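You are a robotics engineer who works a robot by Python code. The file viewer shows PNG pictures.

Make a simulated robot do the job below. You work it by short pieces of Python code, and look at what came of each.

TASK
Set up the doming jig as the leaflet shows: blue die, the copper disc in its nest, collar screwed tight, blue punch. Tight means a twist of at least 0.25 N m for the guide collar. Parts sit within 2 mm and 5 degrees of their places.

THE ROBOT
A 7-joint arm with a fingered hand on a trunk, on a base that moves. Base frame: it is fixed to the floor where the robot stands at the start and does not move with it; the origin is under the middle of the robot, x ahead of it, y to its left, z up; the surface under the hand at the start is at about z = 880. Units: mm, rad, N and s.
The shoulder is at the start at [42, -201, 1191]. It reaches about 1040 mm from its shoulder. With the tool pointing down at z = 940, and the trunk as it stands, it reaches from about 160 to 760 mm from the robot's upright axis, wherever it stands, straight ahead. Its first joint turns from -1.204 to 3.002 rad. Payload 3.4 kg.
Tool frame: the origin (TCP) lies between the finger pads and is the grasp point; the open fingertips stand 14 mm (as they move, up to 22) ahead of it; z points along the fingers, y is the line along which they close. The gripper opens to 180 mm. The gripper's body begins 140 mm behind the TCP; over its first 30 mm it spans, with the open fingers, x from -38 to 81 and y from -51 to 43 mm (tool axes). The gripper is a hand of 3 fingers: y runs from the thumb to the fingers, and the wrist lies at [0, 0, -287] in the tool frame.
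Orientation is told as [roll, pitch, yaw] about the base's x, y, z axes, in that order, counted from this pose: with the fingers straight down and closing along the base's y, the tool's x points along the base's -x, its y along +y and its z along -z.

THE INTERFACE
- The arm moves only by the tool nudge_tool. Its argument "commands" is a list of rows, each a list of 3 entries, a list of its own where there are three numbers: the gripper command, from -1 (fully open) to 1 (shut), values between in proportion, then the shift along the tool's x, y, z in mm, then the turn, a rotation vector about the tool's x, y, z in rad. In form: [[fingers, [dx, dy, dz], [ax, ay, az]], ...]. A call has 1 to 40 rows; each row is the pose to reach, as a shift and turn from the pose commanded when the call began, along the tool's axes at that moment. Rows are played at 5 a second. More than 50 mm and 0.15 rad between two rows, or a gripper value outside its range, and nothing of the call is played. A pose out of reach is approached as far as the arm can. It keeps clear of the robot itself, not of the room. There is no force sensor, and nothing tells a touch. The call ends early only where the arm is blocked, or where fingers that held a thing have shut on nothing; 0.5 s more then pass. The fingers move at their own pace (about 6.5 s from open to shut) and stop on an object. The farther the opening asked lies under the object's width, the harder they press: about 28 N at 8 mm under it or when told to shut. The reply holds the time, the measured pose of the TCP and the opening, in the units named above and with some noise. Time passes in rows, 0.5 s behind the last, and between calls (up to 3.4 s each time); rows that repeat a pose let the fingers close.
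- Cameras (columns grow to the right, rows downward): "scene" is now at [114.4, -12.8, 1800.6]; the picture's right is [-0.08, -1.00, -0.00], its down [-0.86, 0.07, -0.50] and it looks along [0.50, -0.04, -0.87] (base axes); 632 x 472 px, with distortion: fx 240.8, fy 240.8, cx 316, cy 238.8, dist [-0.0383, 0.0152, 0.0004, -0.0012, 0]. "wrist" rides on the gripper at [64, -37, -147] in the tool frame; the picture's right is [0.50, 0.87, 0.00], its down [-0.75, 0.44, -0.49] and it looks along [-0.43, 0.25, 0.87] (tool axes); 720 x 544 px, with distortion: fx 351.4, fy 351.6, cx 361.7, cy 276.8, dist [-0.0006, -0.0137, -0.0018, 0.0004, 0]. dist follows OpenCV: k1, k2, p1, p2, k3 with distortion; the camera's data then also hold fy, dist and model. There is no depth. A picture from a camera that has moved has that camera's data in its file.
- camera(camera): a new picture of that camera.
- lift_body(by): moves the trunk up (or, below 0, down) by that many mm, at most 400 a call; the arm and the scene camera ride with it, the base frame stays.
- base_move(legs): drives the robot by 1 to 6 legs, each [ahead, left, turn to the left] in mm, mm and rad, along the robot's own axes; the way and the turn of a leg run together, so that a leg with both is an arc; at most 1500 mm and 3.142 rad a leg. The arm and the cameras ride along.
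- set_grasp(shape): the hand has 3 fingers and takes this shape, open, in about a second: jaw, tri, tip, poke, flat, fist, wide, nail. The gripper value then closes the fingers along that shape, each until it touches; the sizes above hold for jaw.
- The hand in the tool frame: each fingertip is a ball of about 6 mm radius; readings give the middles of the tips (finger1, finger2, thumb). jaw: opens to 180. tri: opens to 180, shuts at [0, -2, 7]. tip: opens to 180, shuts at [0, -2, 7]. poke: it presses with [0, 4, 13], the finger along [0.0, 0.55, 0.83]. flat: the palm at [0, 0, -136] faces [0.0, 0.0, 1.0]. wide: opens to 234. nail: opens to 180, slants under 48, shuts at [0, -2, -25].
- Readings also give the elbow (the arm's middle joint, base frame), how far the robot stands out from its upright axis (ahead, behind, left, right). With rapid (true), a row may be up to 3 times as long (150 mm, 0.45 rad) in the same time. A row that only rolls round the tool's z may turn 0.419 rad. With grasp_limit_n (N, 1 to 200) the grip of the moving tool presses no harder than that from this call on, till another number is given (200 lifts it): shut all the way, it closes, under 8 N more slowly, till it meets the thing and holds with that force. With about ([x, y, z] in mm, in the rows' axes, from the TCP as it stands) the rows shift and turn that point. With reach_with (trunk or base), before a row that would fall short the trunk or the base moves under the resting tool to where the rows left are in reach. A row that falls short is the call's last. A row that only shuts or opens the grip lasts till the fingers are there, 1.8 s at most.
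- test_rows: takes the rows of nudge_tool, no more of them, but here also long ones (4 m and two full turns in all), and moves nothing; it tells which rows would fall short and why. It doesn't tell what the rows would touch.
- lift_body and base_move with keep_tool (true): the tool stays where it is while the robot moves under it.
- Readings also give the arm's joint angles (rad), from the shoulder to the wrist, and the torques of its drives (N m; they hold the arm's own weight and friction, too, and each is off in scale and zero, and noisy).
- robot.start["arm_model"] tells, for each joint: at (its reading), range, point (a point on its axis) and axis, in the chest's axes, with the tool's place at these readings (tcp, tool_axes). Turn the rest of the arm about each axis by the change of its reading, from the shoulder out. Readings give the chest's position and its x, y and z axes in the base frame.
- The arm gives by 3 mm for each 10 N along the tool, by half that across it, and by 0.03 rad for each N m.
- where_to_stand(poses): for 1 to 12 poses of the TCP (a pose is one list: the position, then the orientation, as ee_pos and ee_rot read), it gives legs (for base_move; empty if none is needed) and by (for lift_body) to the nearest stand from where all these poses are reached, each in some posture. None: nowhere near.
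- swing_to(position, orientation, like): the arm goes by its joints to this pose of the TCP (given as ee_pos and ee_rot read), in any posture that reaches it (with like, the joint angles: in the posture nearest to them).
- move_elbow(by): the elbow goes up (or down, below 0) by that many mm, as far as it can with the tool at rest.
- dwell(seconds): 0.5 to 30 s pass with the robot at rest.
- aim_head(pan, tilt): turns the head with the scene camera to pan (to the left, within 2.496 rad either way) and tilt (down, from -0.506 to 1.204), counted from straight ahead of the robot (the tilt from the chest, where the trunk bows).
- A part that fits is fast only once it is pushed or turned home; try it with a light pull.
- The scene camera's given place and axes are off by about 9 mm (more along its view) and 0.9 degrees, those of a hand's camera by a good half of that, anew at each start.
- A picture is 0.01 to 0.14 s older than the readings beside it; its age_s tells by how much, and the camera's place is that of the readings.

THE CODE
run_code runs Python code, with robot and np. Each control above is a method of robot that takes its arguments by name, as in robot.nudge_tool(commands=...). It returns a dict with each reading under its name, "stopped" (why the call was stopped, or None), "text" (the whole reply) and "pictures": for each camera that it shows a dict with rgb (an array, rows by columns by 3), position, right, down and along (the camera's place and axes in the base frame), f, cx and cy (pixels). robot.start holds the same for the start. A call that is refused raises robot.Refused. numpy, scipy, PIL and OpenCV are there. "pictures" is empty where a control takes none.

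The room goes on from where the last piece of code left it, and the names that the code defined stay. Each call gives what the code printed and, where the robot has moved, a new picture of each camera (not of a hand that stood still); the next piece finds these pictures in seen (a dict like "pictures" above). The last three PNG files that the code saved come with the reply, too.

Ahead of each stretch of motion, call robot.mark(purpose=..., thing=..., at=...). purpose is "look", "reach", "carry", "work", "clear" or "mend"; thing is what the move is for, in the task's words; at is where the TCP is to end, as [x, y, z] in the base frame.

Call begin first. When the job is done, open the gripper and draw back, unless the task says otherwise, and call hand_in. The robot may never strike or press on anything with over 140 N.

Request:
begin()

```text
The code runs in /workdir/runs/start0.
time: 0.0
ee_pos: [495.4, -124.5, 1145.0]
ee_rot: [0.002, 0.002, -0.002]
width: 180.2
shape: jaw
fingertips: [[82.7, 47.9, 7.3], [-82.7, 47.9, 6.9], [0.4, -96.7, 7.2]]
joint angles: [1.887, 0.648, -1.265, 1.592, -1.353, 2.011, 2.594]
joint torques: [21.67, -2.69, 8.14, -1.01, 0.79, -0.18, 0.0]
elbow: [355.4, -408.1, 1275.9]
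trunk travel left (down, up): [-298.0, 244.0]
robot x, y, heading: [-4.4, -0.6, -0.002]
stands out: [608.0, 256.0, 239.0, 495.0]
chest position: [26.2, -4.9, 1191.7]
chest axes: [[0.997, 0.0003, -0.077], [0.0, 1.0, 0.0038], [0.077, -0.0038, 0.997]]
head pan, tilt: [-0.08, 1.045]
at 0 s; pictures: scene, wrist
```

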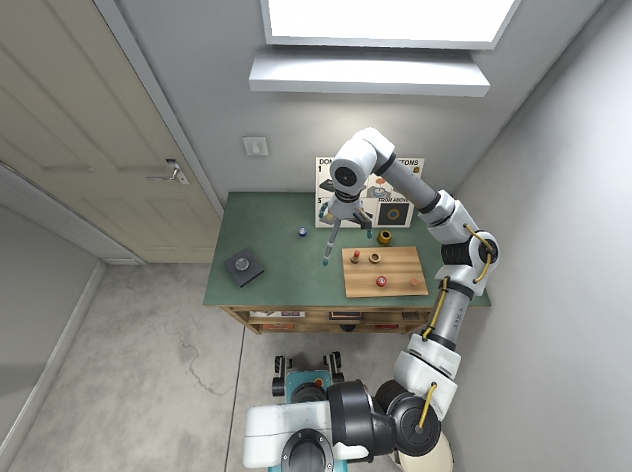

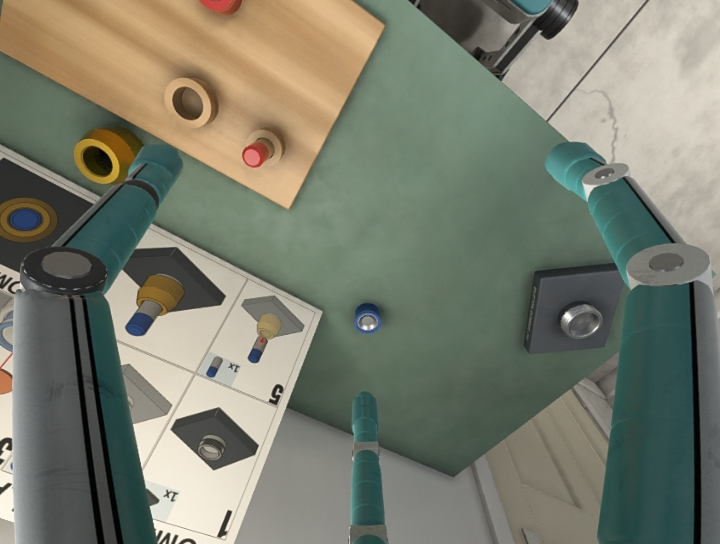

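```python
import numpy as np, cv2
from PIL import Image
print(robot.start.keys())
print(robot.start['arm_model'])
P=robot.start['pictures']
for k,v in P.items():
    print(k,{a:b for a,b in v.items() if a!='rgb'})
def save(img,name,crop=None,s=1):
    if crop: img=img[crop[1]:crop[3],crop[0]:crop[2]]
    img=cv2.resize(np.ascontiguousarray(img),None,fx=s,fy=s,interpolation=cv2.INTER_CUBIC)
    Image.fromarray(img).save(name)
save(P['scene']['rgb'],'a.png',(195,140,500,320),5)
save(P['wrist']['rgb'][::-1,::-1],'b.png',None,2)
```

```text
dict_keys(['stopped', 'text', 'time', 'ee_pos', 'ee_rot', 'width', 'shape', 'fingertips', 'joint angles', 'joint torques', 'elbow', 'trunk travel left (down, up)', 'robot x, y, heading', 'stands out', 'chest position', 'chest axes', 'head pan, tilt', 'pictures', 'arm_model'])
{'at': [1.886, 0.64822, -1.26554, 1.59226, -1.35211, 2.01132, 2.59356], 'range': [[-1.15192, 2.96706], [-0.40143, 2.56563], [-2.56563, 2.56563], [0.03491, 2.51327], [-2.86234, 2.86234], [-2.00713, 2.00713], [-3.00197, 3.00197]], 'point': [[15.8, -121.5, 0.8], [15.7, -196.4, 1.1], [103.1, -266.0, 30.2], [321.5, -404.0, 113.0], [395.7, -334.8, 173.4], [444.8, -113.1, 279.2], [449.1, -113.4, 224.3]], 'axis': [[-0.0003, -1.0, 0.0038], [0.3134, -0.0037, -0.9496], [0.7568, -0.6031, 0.2521], [-0.4713, -0.2362, 0.8498], [0.4366, 0.7747, 0.4575], [-0.8504, 0.5213, -0.0713], [0.0796, -0.0066, -0.9968]], 'slides': [False, False, False, False, False, False, False], 'tcp': [467.6, -115.0, -7.1], 'tool_axes': [[-0.9968, 0.0004, -0.0796], [0.0009, 1.0, -0.0066], [0.0796, -0.0066, -0.9968]]}
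scene {'position': array([ 114.4,  -12.8, 1800.6]), 'right': array([-0.0804, -0.9968, -0.0035]), 'down': array([-0.8641,  0.0715, -0.4982]), 'along': array([ 0.4968, -0.037 , -0.867 ]), 'f': 240.8, 'cx': 316.0, 'cy': 238.8, 'fy': 240.8, 'dist': array([-0.0383,  0.0152,  0.0004, -0.0012,  0.    ]), 'model': 'radial', 'age_s': 0.035}
wrist {'position': array([ 432.6, -161.4, 1293.2]), 'right': array([-0.5009,  0.8655,  0.0011]), 'down': array([0.7539, 0.4357, 0.4919]), 'along': array([ 0.4252,  0.2472, -0.8707]), 'f': 351.4, 'cx': 361.7, 'cy': 276.8, 'fy': 351.6, 'dist': array([-0.0006, -0.0137, -0.0018,  0.0004,  0.    ]), 'model': 'radial', 'age_s': 0.044}
at 0 s; pictures: a.png, b.png
```

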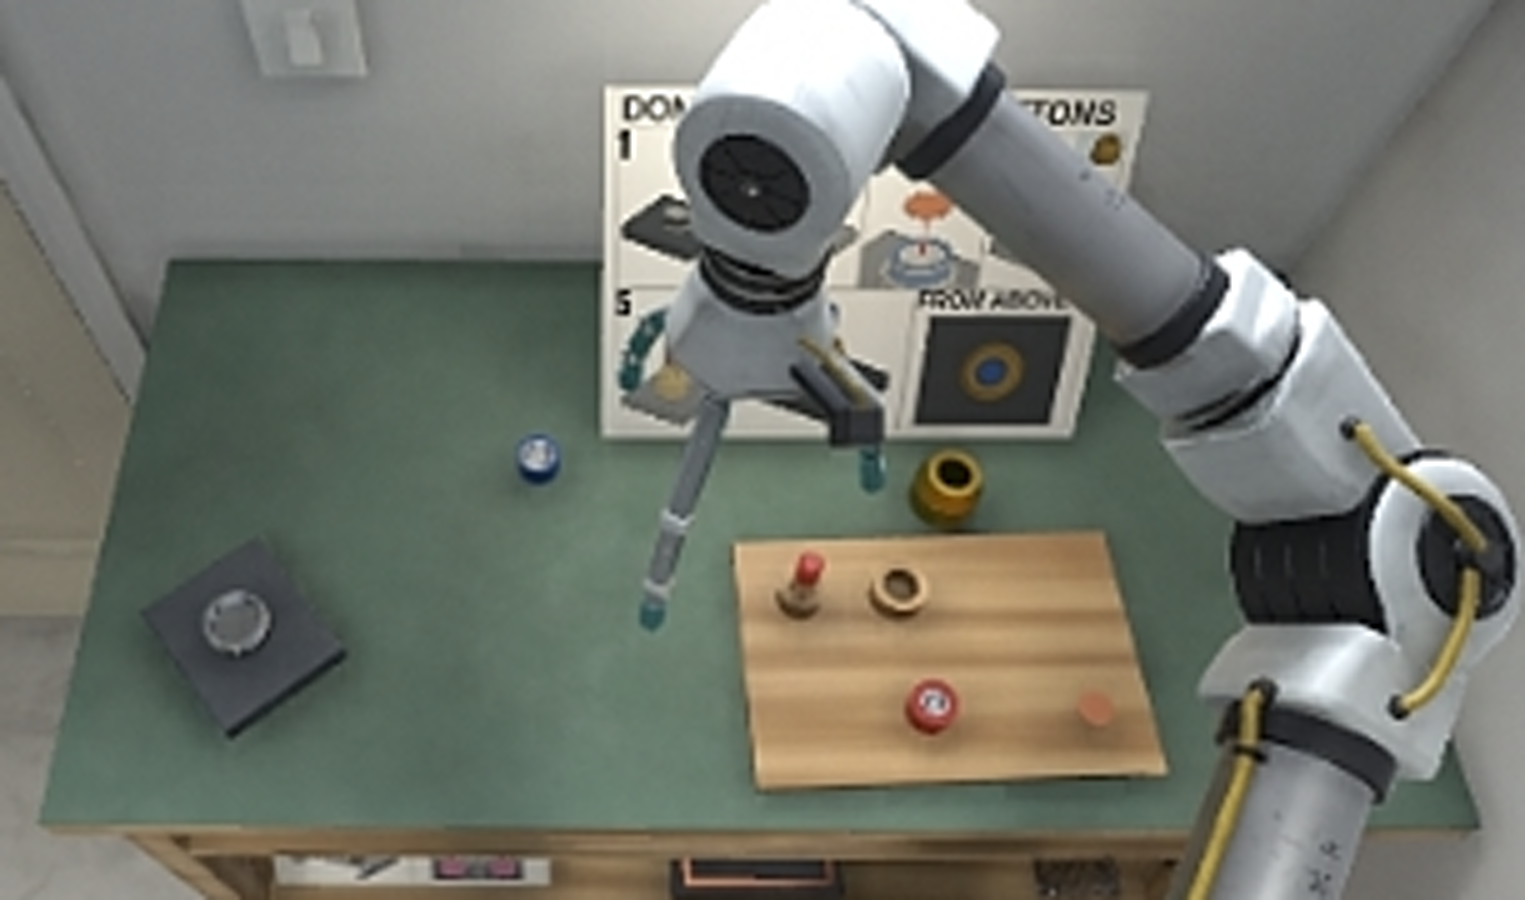

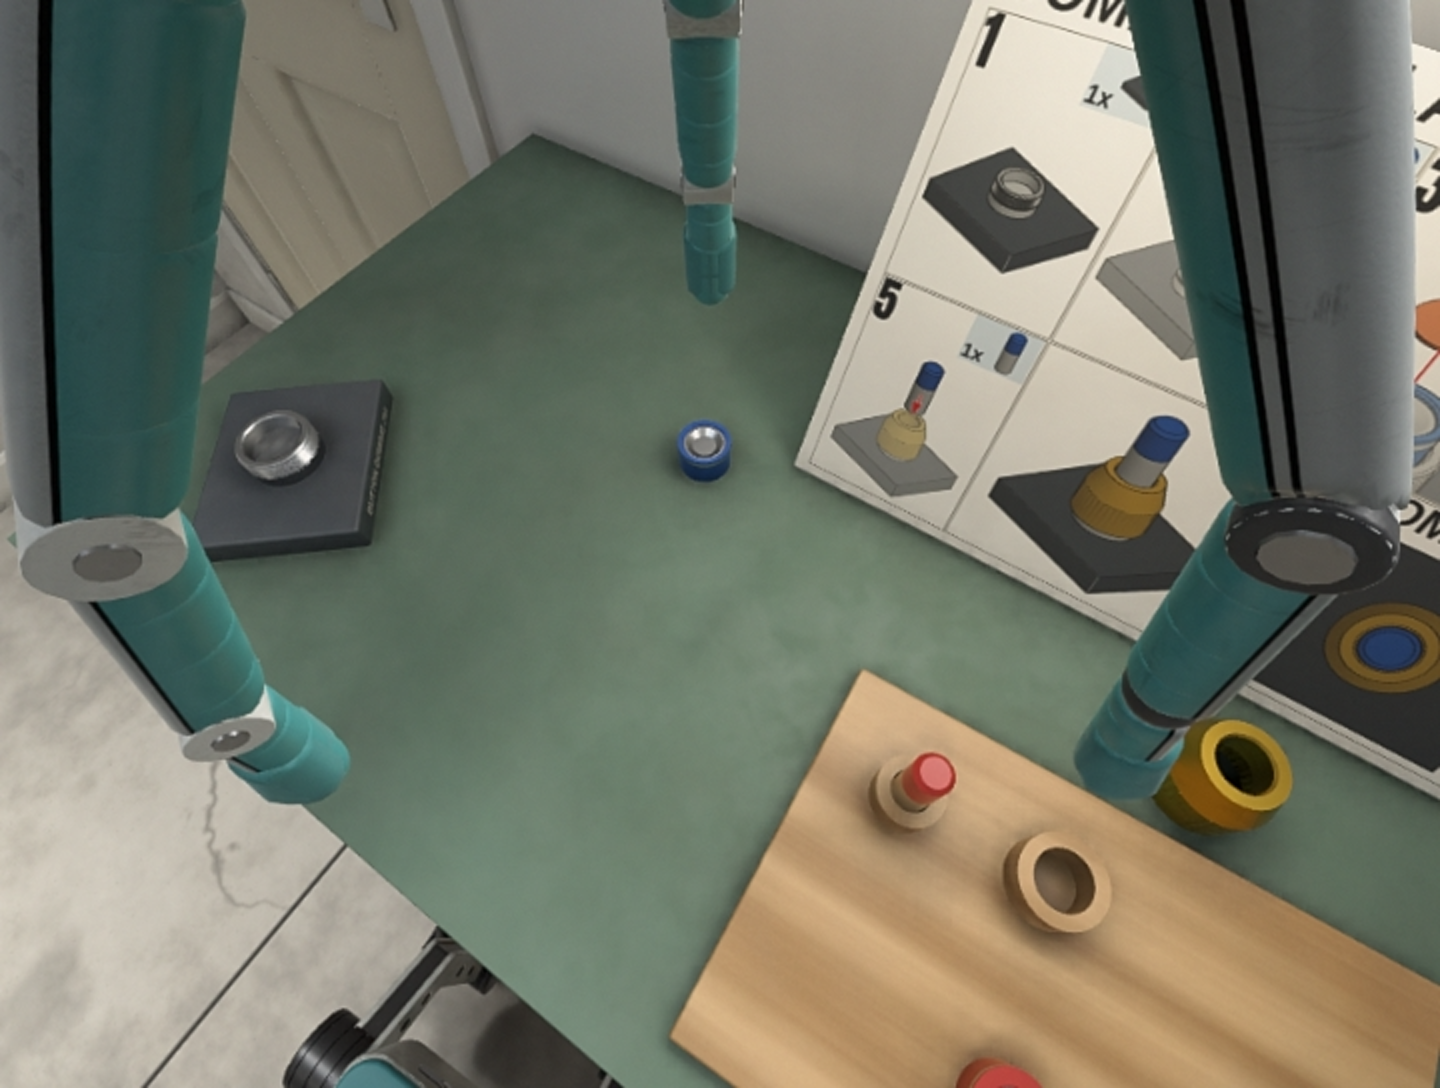

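```python
from scipy.spatial.transform import Rotation as Rot
def ray(c,u,v):
    K=np.array([[c['f'],0,c['cx']],[0,c['fy'],c['cy']],[0,0,1]])
    p=cv2.undistortPoints(np.array([[[u,v]]],float),K,np.array(c['dist']))[0,0]
    d=c['right']*p[0]+c['down']*p[1]+c['along']
    return np.array(c['position'],float),d/np.linalg.norm(d)
def onz(c,u,v,z):
    o,d=ray(c,u,v); return o+d*(z-o[2])/d[2]
def proj(c,X):
    X=np.atleast_2d(np.array(X,float))-c['position']
    Xc=np.stack([X@c['right'],X@c['down'],X@c['along']],1)
    K=np.array([[c['f'],0,c['cx']],[0,c['fy'],c['cy']],[0,0,1]])
    return cv2.projectPoints(Xc,np.zeros(3),np.zeros(3),K,np.array(c['dist']))[0][:,0]
def tri(obs):
    A=np.zeros((3,3));b=np.zeros(3);rs=[]
    for c,u,v in obs:
        o,d=ray(c,u,v);M=np.eye(3)-np.outer(d,d);A+=M;b+=M@o;rs.append((o,M))
    X=np.linalg.solve(A,b)
    return X,[round(float(np.linalg.norm(M@(X-o))),1) for o,M in rs]
np.set_printoptions(precision=3,suppress=True)
S0,W0=P['scene'],P['wrist']
def sp(x,y): return (195+(x+.5)/5-.5,140+(y+.5)/5-.5)
def wp(x,y): return (719-((x+.5)/2-.5),543-((y+.5)/2-.5))
pts={'die':(sp(538,452),wp(704,442)),'boss':(sp(236,620),wp(274,443)),'redpunch':(sp(811,562),wp(932,775)),'stand':(sp(899,588),wp(1062,882)),'collar':(sp(954,471),wp(1246,766)),'boardFL':(sp(735,545),wp(863,671)),'boardNL':(sp(757,787),wp(671,1036)),'benchFL':(sp(170,260),wp(534,134)),'leaflet':(sp(602,437),wp(796,465)),'jigR':(sp(346,652),wp(368,535)),'jigF':(sp(259,539),wp(386,380))}
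for k,(a,b) in pts.items():
    print(k,tri([(S0,*a),(W0,*b)]), onz(S0,*a,880), onz(W0,*b,880))
print('disc',onz(S0,*sp(1094,709),890),'red die',onz(S0,*sp(933,700),910))
print('bench',onz(S0,*sp(42,825),880),onz(S0,*sp(1478,827),880))
```

```text
die (array([703.66 ,   6.481, 865.36 ]), [1.6, 1.6]) [692.618   6.197 880.   ] [696.176   1.018 880.   ]
boss (array([538.495, 261.191, 893.458]), [3.3, 3.3]) [548.334 266.537 880.   ] [538.79  272.919 880.   ]
redpunch (array([ 561.173, -224.79 ,  880.328]), [4.2, 4.2]) [ 562.615 -220.871  880.   ] [ 559.953 -228.822  880.   ]
stand (array([ 545.62 , -306.856,  858.773]), [9.1, 9.1]) [ 532.051 -291.275  880.   ] [ 543.223 -308.642  880.   ]
collar (array([ 600.502, -333.705,  966.133]), [6.9, 6.9]) [ 642.076 -363.797  880.   ] [ 654.396 -383.291  880.   ]
boardFL (array([ 632.262, -172.451,  787.087]), [0.6, 0.6]) [ 584.27  -158.153  880.   ] [ 596.057 -170.098  880.   ]
boardNL (array([ 381.153, -158.962,  842.74 ]), [6.6, 6.6]) [ 372.758 -147.235  880.   ] [ 383.404 -164.89   880.   ]
benchFL (array([970.669, 371.644, 856.37 ]), [0.5, 0.5]) [949.811 361.991 880.   ] [940.929 342.64  880.   ]
leaflet (array([739.525, -55.136, 831.531]), [3.9, 3.9]) [703.846 -52.535 880.   ] [711.525 -66.229 880.   ]
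jigR (array([522.078, 178.532, 854.4  ]), [1.0, 1.0]) [512.072 173.781 880.   ] [515.962 158.05  880.   ]
jigF (array([630.38 , 255.422, 868.228]), [0.1, 0.1]) [623.946 252.054 880.   ] [624.826 243.834 880.   ]
disc [ 409.3   -422.683  890.   ] red die [ 420.944 -289.524  910.   ]
bench [386.856 404.28  880.   ] [ 292.608 -699.91   880.   ]
at 0 s; pictures: none, as the robot has not moved
```

```python
rs=[robot.camera(camera='scene') for i in range(6)]
print(rs[0]['text'])
for r in rs: print({k:r.get(k) for k in ['time','ee_pos','ee_rot','width','robot x, y, heading','joint torques']}, r['pictures']['scene']['position'])
im=np.mean([r['pictures']['scene']['rgb'] for r in rs],0).astype(np.uint8)
save(im,'a.png',(300,140,510,350),6)
save(im,'b.png',(195,230,400,350),6)
```

```text
taken
{'time': None, 'ee_pos': None, 'ee_rot': None, 'width': None, 'robot x, y, heading': None, 'joint torques': None} [ 114.4  -12.8 1800.6]
{'time': None, 'ee_pos': None, 'ee_rot': None, 'width': None, 'robot x, y, heading': None, 'joint torques': None} [ 114.4  -12.8 1800.6]
{'time': None, 'ee_pos': None, 'ee_rot': None, 'width': None, 'robot x, y, heading': None, 'joint torques': None} [ 114.4  -12.8 1800.6]
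{'time': None, 'ee_pos': None, 'ee_rot': None, 'width': None, 'robot x, y, heading': None, 'joint torques': None} [ 114.4  -12.8 1800.6]
{'time': None, 'ee_pos': None, 'ee_rot': None, 'width': None, 'robot x, y, heading': None, 'joint torques': None} [ 114.4  -12.8 1800.6]
{'time': None, 'ee_pos': None, 'ee_rot': None, 'width': None, 'robot x, y, heading': None, 'joint torques': None} [ 114.4  -12.8 1800.6]
at 0 s; pictures: a.png, b.png
```

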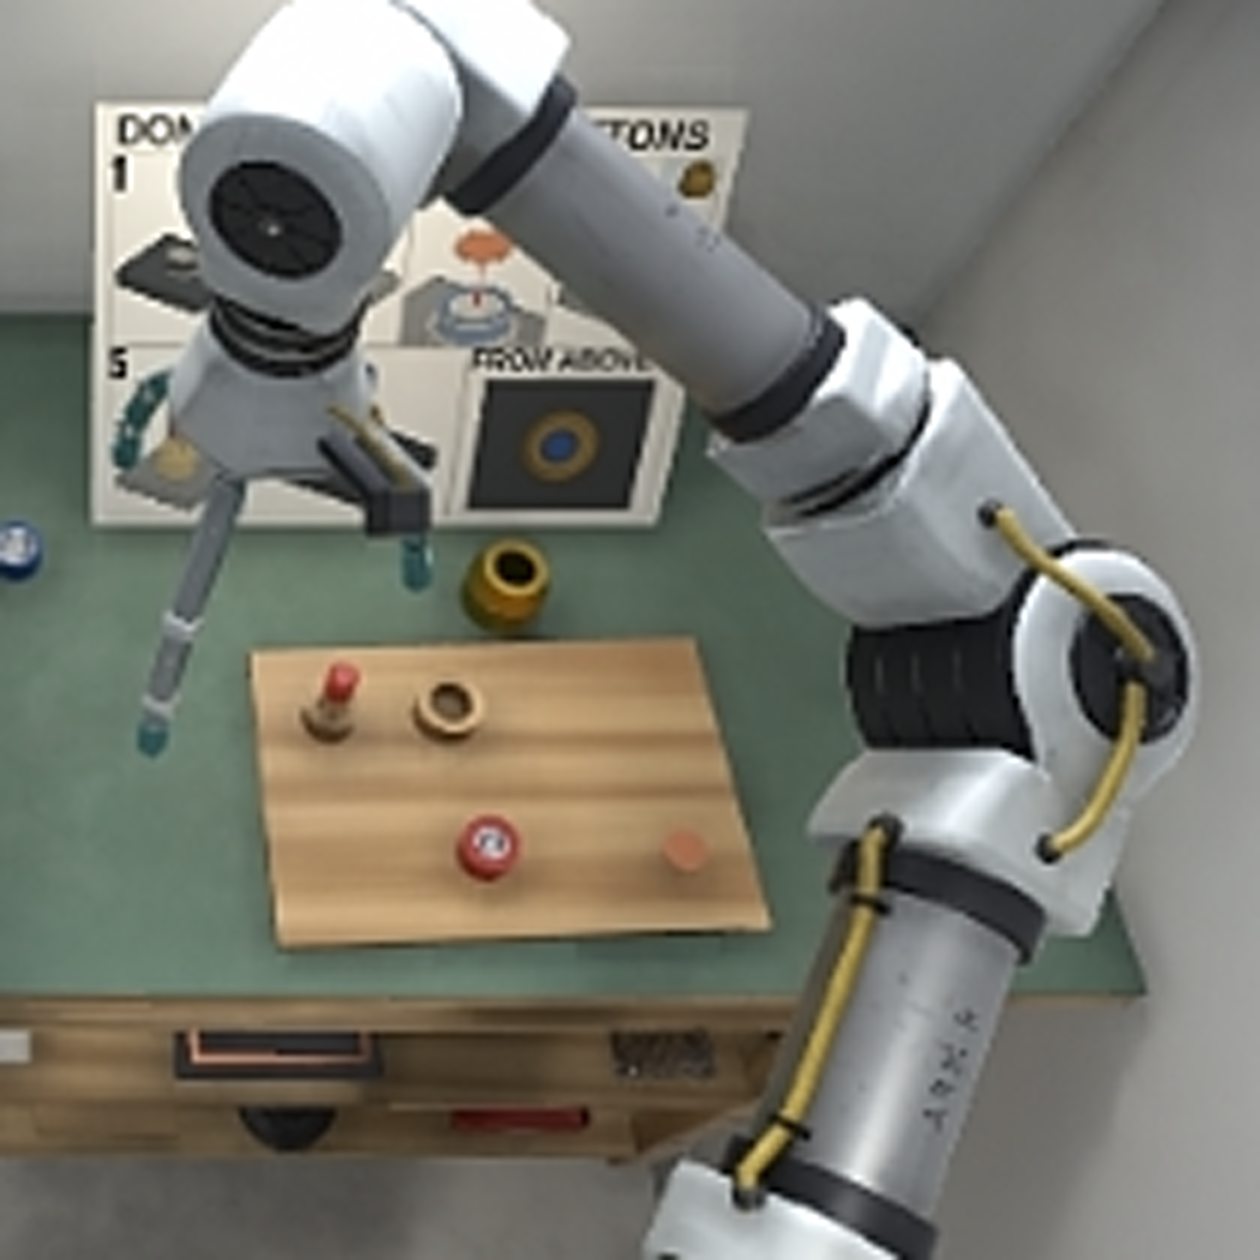

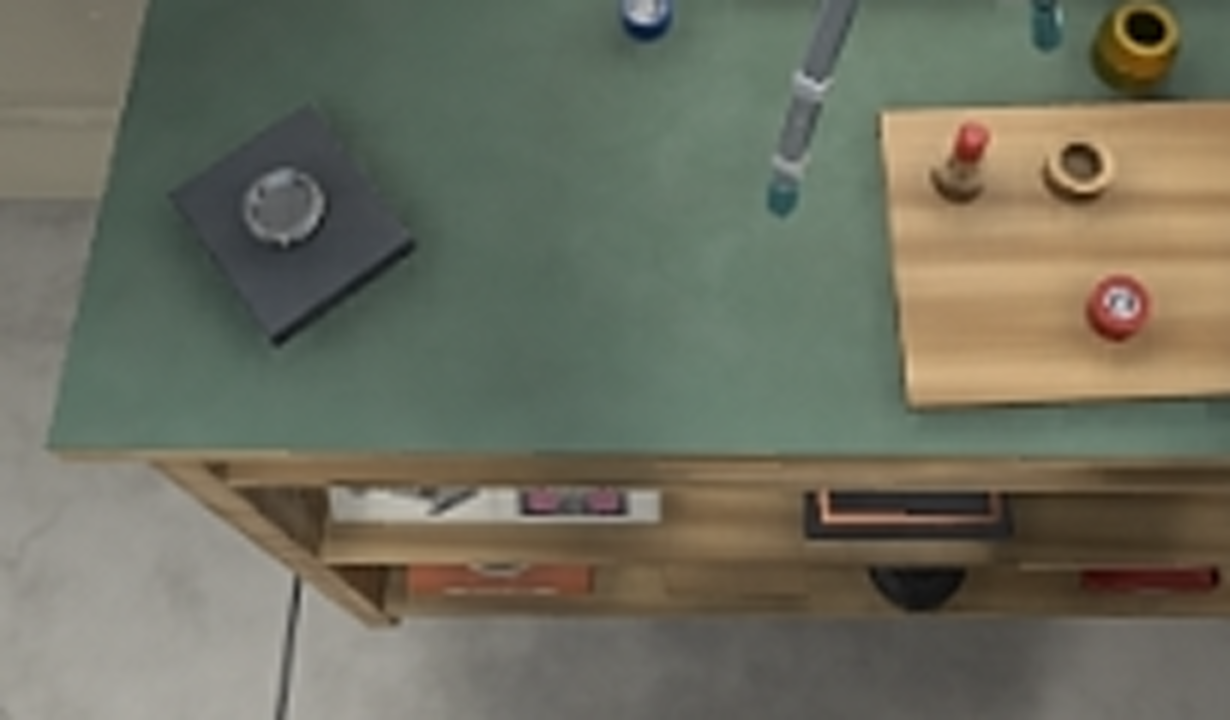

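```python
R0=np.diag([-1.,1,-1])
def Rm(rpy): return Rot.from_euler('xyz',rpy).as_matrix()@R0
def rpy_of(R): return Rot.from_matrix(R@R0).as_euler('xyz')
cmd={'p':np.array(robot.start['ee_pos'],float),'rpy':np.array([0.,0,0]),'g':-1.0}
LOG=[robot.start]
def g_of(w): return float(np.clip(1-w/90.0,-1,1))
def to_rows(poses):
    p0=cmd['p'];Rc=Rm(cmd['rpy']);rows=[]
    for p,rpy,g in poses:
        rows.append([float(g),[float(x) for x in Rc.T@(np.array(p)-p0)],[float(x) for x in Rot.from_matrix(Rc.T@Rm(rpy)).as_rotvec()]])
    return rows
def show(r):
    for k in ['stopped','time','ee_pos','ee_rot','width','fingertips','joint angles','joint torques','elbow','robot x, y, heading','chest position']:
        print(' ',k,r.get(k))
def play(poses,quiet=False,**kw):
    r=robot.nudge_tool(commands=to_rows(poses),**kw)
    p,rpy,g=poses[-1]
    cmd.update(p=np.array(p,float),rpy=np.array(rpy,float),g=g)
    r['cmd']=dict(cmd);LOG.append(r)
    if not quiet:
        print('LOG',len(LOG)-1,'cmd',cmd['p'],cmd['rpy'],round(g,3),'pics',list(r['pictures']));show(r)
    if r['stopped']: print(r['text'])
    return r
def path(way,step=35.,rstep=0.11,g=None,ease=True,blend=True,nmin=2):
    # way: list of (p,rpy); smooth path from the commanded pose through them
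    Q=np.array([np.r_[cmd['p'],cmd['rpy']]]+[np.r_[p,r] for p,r in way],float)
    if blend and len(Q)>2:
        for it in range(3):
            N=[Q[0]]
            for i in range(len(Q)-1):
                if i>0: N.append(.75*Q[i]+.25*Q[i+1])
                if i<len(Q)-2: N.append(.25*Q[i]+.75*Q[i+1])
            N.append(Q[-1]);Q=np.array(N)
    d=np.maximum(np.linalg.norm(np.diff(Q[:,:3],axis=0),axis=1)/step,np.linalg.norm(np.diff(Q[:,3:],axis=0),axis=1)/rstep)+1e-9
    s=np.r_[0,np.cumsum(d)];L=s[-1]
    n=max(nmin,int(np.ceil(L+(2 if ease else 0))))
    v=np.ones(n)
    if ease: v=np.minimum(1,np.minimum(np.arange(1,n+1),np.arange(n,0,-1))/3.)
    t=np.cumsum(v)/v.sum()*L
    X=np.stack([np.interp(t,s,Q[:,j]) for j in range(6)],1)
    g0=cmd['g'];g=g0 if g is None else g
    return [(x[:3],x[3:],g) for i,x in enumerate(X)]
ps=path([([655,10,1060],[0,0,-0.5])],step=22,g=g_of(80))
print(len(ps),robot.test_rows(commands=to_rows(ps))['text'])
robot.mark(purpose='reach',thing='blue die',at=[695,3,890])
r=play(ps)
```

```text
13 every row is in reach
fingertips at the last pose, as now bent (base frame): [[605.0, 94.0, 1055.0], [750.0, 14.0, 1055.0], [608.0, -72.0, 1055.0]]
LOG 1 cmd [ 655.   10. 1060.] [ 0.   0.  -0.5] 0.111 pics []
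  stopped None
  time 4.0
  ee_pos [655.3, 11.5, 1060.6]
  ee_rot [0.0, 0.001, -0.499]
  width 79.0
  fingertips [[39.4, 23.5, 7.0], [-39.6, 23.0, 7.0], [-0.4, -46.4, 8.1]]
  joint angles [1.932, 0.197, -1.674, 0.925, -1.321, 1.703, 2.798]
  joint torques [27.62, -0.69, 7.22, -1.73, 0.96, -0.13, -0.03]
  elbow [412.5, -245.2, 1297.9]
  robot x, y, heading [-4.4, -0.6, -0.002]
  chest position [27.3, -2.5, 1191.0]
at 4 s; pictures: scene, wrist
```

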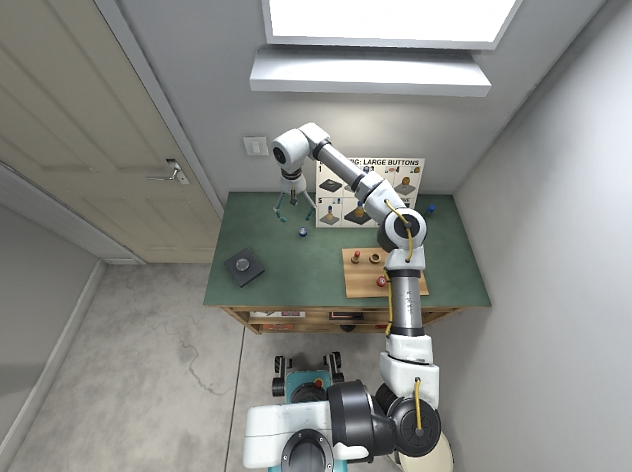

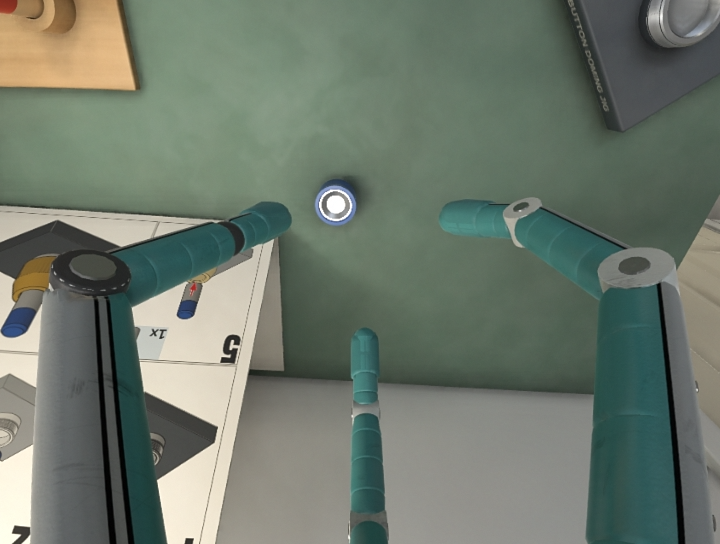

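```python
V={0:(P,robot.start),1:(dict(seen),LOG[-1])}
S1,W1=seen['scene'],seen['wrist']
print({a:b for a,b in W1.items() if a!='rgb'})
save(S1['rgb'],'a.png',(305,150,465,240),9)
save(W1['rgb'][::-1,::-1],'b.png',None,2)
def grid(c,cx,cy,h,s,name=None,marks=None):
    img=c['rgb'] if isinstance(c,dict) else c
    x0,y0=int(cx-h),int(cy-h)
    M=np.array([[s,0,(-x0+.5)*s-.5],[0,s,(-y0+.5)*s-.5]],float)
    im=cv2.warpAffine(np.ascontiguousarray(img),M,(2*h*s,2*h*s),flags=cv2.INTER_CUBIC)
    st=10 if h<=60 else 20
    for x in range((x0//st+1)*st,x0+2*h,st):
        X=int((x-x0+.5)*s);cv2.line(im,(X,0),(X,8),(255,255,0),1);cv2.putText(im,str(x),(X-12,20),0,.4,(255,255,0),1)
    for y in range((y0//st+1)*st,y0+2*h,st):
        Y=int((y-y0+.5)*s);cv2.line(im,(0,Y),(8,Y),(255,255,0),1);cv2.putText(im,str(y),(10,Y+4),0,.4,(255,255,0),1)
    if marks is not None:
        for u,v in marks:
            cv2.circle(im,(int(round((u-x0+.5)*s-.5)),int(round((v-y0+.5)*s-.5))),1,(255,0,0),-1)
    if name: Image.fromarray(im).save(name)
    return im
Image.fromarray(np.hstack([grid(W0,368,318,30,12),grid(W1,336,202,30,12)])).save('c.png')
```

```text
{'position': array([ 581.3,    9.9, 1208. ]), 'right': array([-0.024,  1.   ,  0.   ]), 'down': array([0.871, 0.021, 0.491]), 'along': array([ 0.491,  0.012, -0.871]), 'f': 351.4, 'cx': 361.7, 'cy': 276.8, 'fy': 351.6, 'dist': array([-0.001, -0.014, -0.002,  0.   ,  0.   ]), 'model': 'radial', 'age_s': 0.031}
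at 4 s; pictures: a.png, b.png, c.png
```

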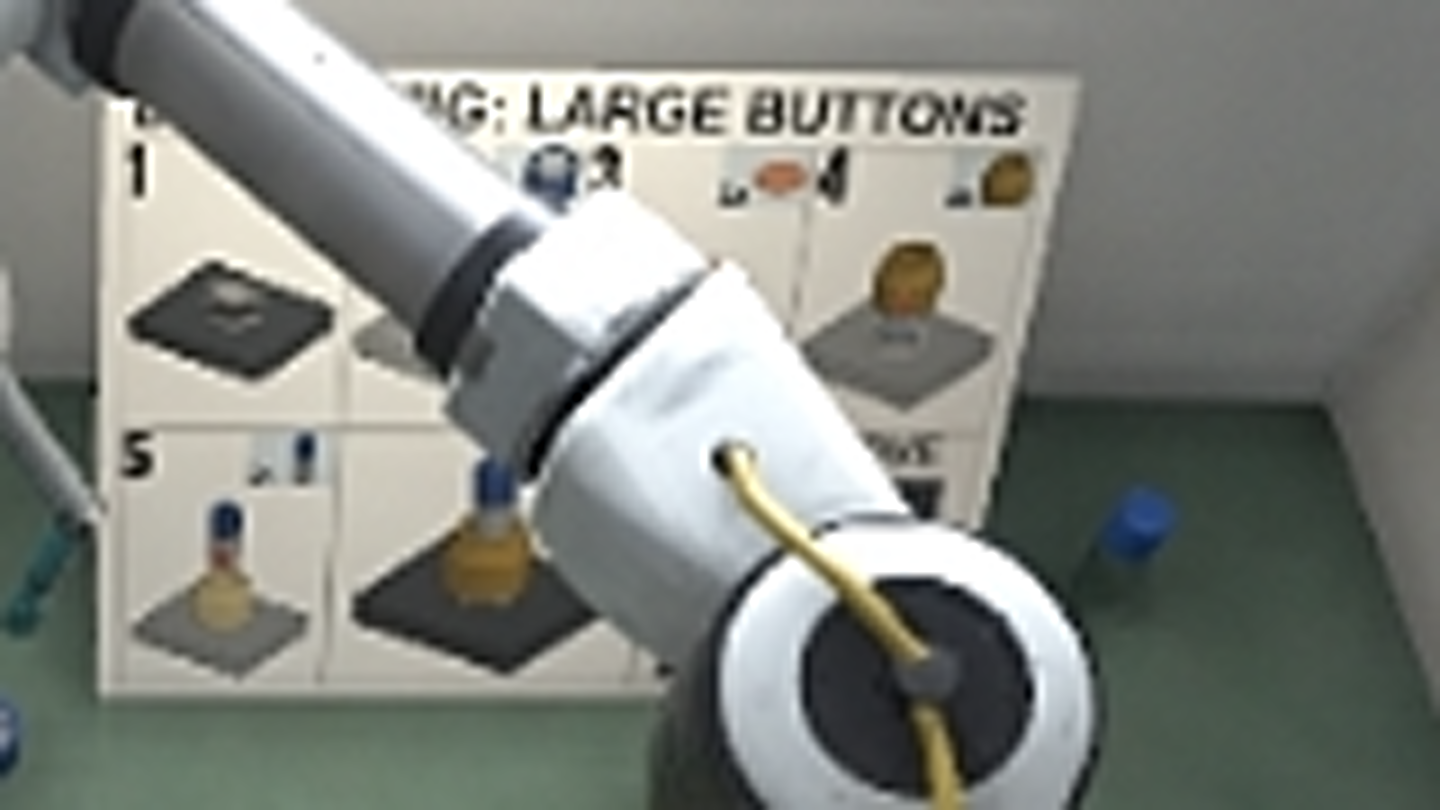

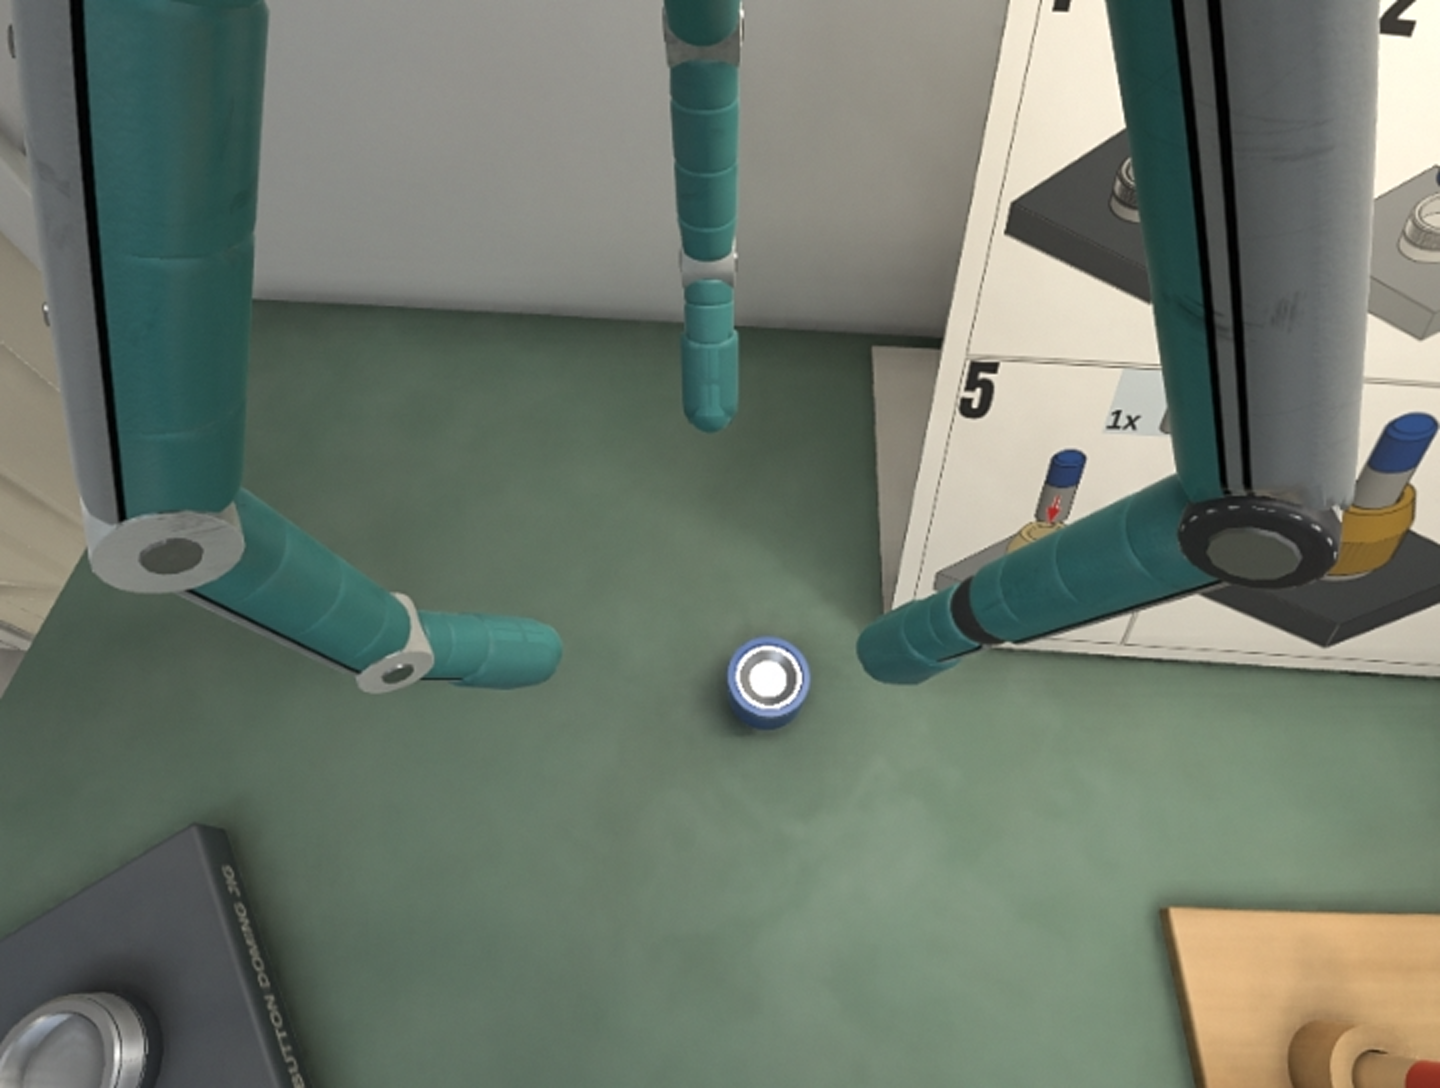

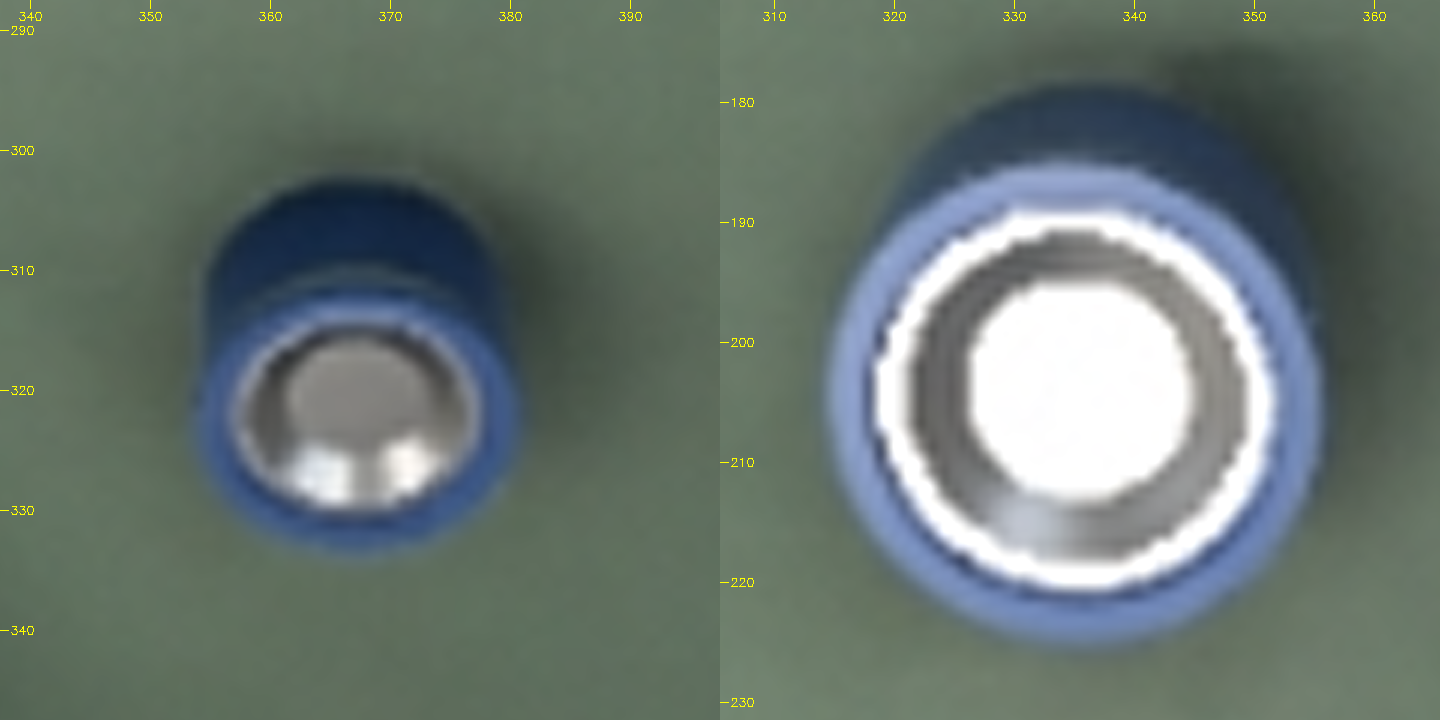

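```python
print('die top',tri([(W0,367.3,322.7),(W1,335.0,205.2)]))
print('board',tri([(W0,*wp(863,671)),(W1,*wp(1167,908))]))
print('jigF',tri([(W0,*wp(386,380)),(W1,*wp(194,825))]))
def toolpose(r): return np.array(r['ee_pos'],float),Rm(r['ee_rot'])
for i in (0,1):
    c=V[i][0]['wrist'];p,R=toolpose(V[i][1])
    print(R.T@(c['position']-p),R.T@c['right'],R.T@c['down'],R.T@c['along'])
    T=np.array(V[i][1]['fingertips'])@R.T+p
    print(proj(c,T))
def tipims(i,s=8,h=30,c=None):
    c=c or V[i][0]['wrist'];p,R=toolpose(V[i][1]);T=np.array(V[i][1]['fingertips'])@R.T+p
    out=[]
    for t in T:
        d=t-c['position'];d/=np.linalg.norm(d);a=np.cross(d,[1,0,0]);a/=np.linalg.norm(a);b=np.cross(d,a)
        th=np.linspace(0,2*np.pi,40)
        m=proj(c,t+6*(np.outer(np.cos(th),a)+np.outer(np.sin(th),b)))
        u,v=proj(c,t)[0]
        out.append(grid(c,u,v,h,s,marks=m))
    return np.hstack(out)
Image.fromarray(np.vstack([tipims(0),tipims(1)])).save('a.png')
```

```text
die top (array([677.666, -10.781, 910.666]), [0.4, 0.4])
board (array([ 592.172, -170.176,  891.21 ]), [0.6, 0.6])
jigF (array([612.89 , 219.923, 905.15 ]), [0.7, 0.7])
[  63.022  -36.729 -148.148] [0.503 0.864 0.002] [-0.752  0.438 -0.493] [-0.426  0.246  0.87 ]
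[[559.64  147.516]
 [361.989 390.009]
 [163.84  143.719]]
[  64.358  -36.817 -147.336] [0.499 0.866 0.   ] [-0.754  0.435 -0.492] [-0.427  0.245  0.871]
[[449.452 208.694]
 [361.697 328.486]
 [272.939 207.027]]
at 4 s; pictures: a.png
```

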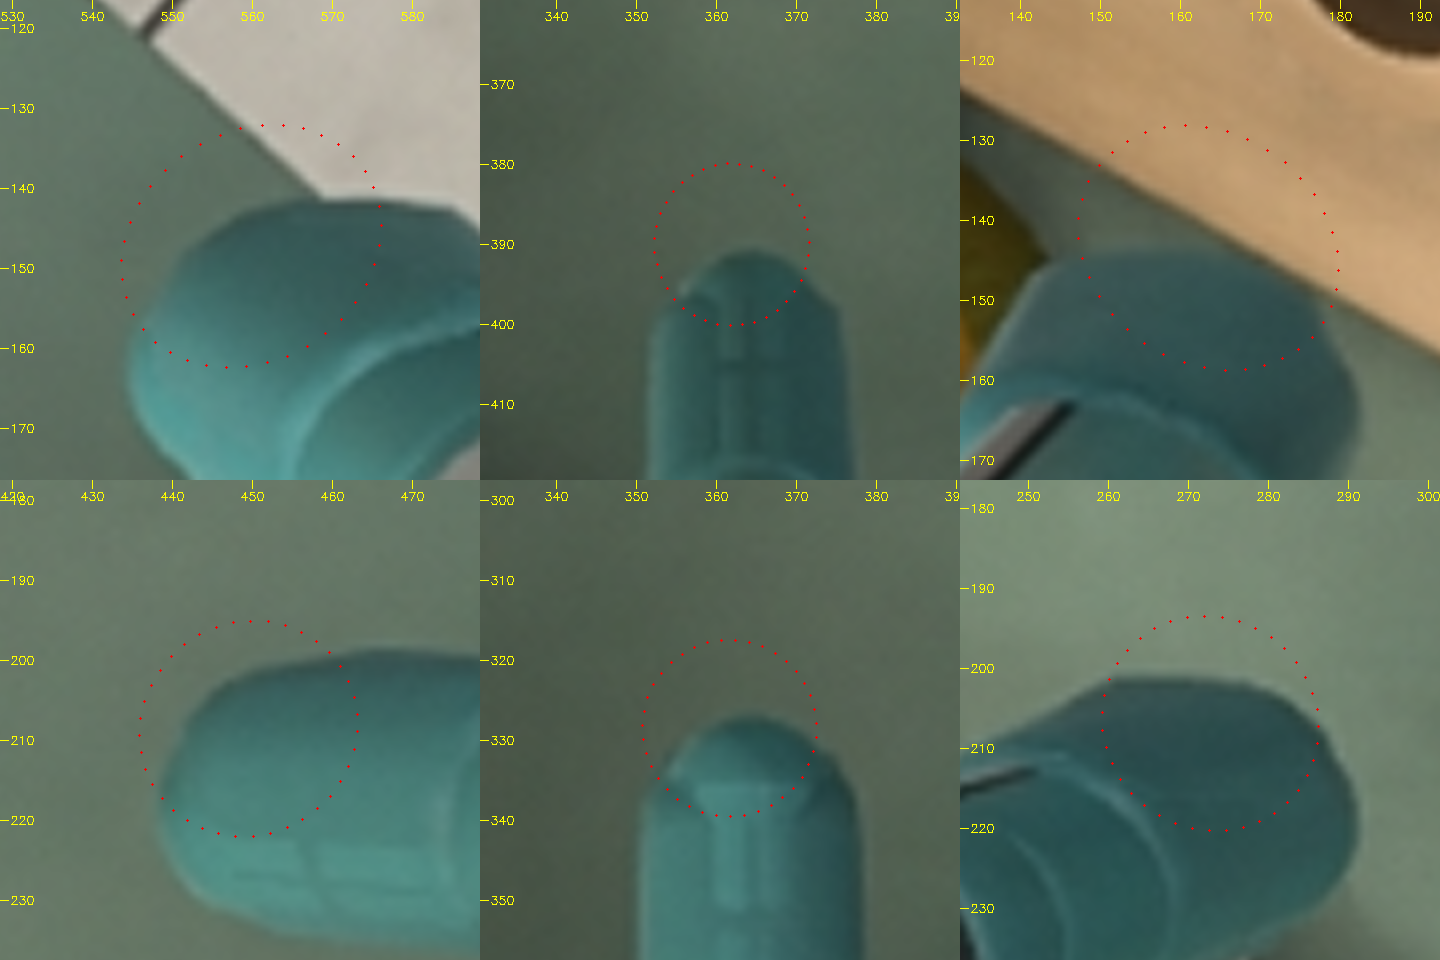

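```python
np.set_printoptions(precision=4,suppress=True)
print(W1['right'],W1['down'],W1['along'])
def avgpic(name,n=5):
    cs=[robot.camera(camera=name)['pictures'][name] for i in range(n)]
    c=dict(cs[-1]);c['rgb']=np.round(np.mean([x['rgb'] for x in cs],0)).astype(np.uint8)
    c['poss']=np.array([x['position'] for x in cs])
    return c
W1b=avgpic('wrist');print(W1b['poss'], np.abs(W1b['rgb'].astype(int)-W1['rgb']).mean())
W1=W1b;V[1][0]['wrist']=W1
A=[(288,208),(526,353),(276,404),(247,372),(275,393),(254,358)]
B=[(136,89),(622,131),(236,364),(135,358),(229,349),(185,314)]
Image.fromarray(np.vstack([np.hstack([grid(W0,*a,24,10) for a in A[:3]]),np.hstack([grid(W1,*a,24,10) for a in B[:3]])])).save('a.png')
Image.fromarray(np.hstack([grid(W0,580,315,60,6),grid(W1,660,60,60,6)])).save('b.png')
```

```text
[-0.0238  0.9997  0.    ] [0.8707 0.0207 0.4914] [ 0.4913  0.0118 -0.871 ]
[[ 581.3    9.9 1208. ]
 [ 581.3    9.9 1208. ]
 [ 581.3    9.9 1208. ]
 [ 581.3    9.9 1208. ]
 [ 581.3    9.9 1208. ]] 8.131629561546841
at 4 s; pictures: a.png, b.png
```

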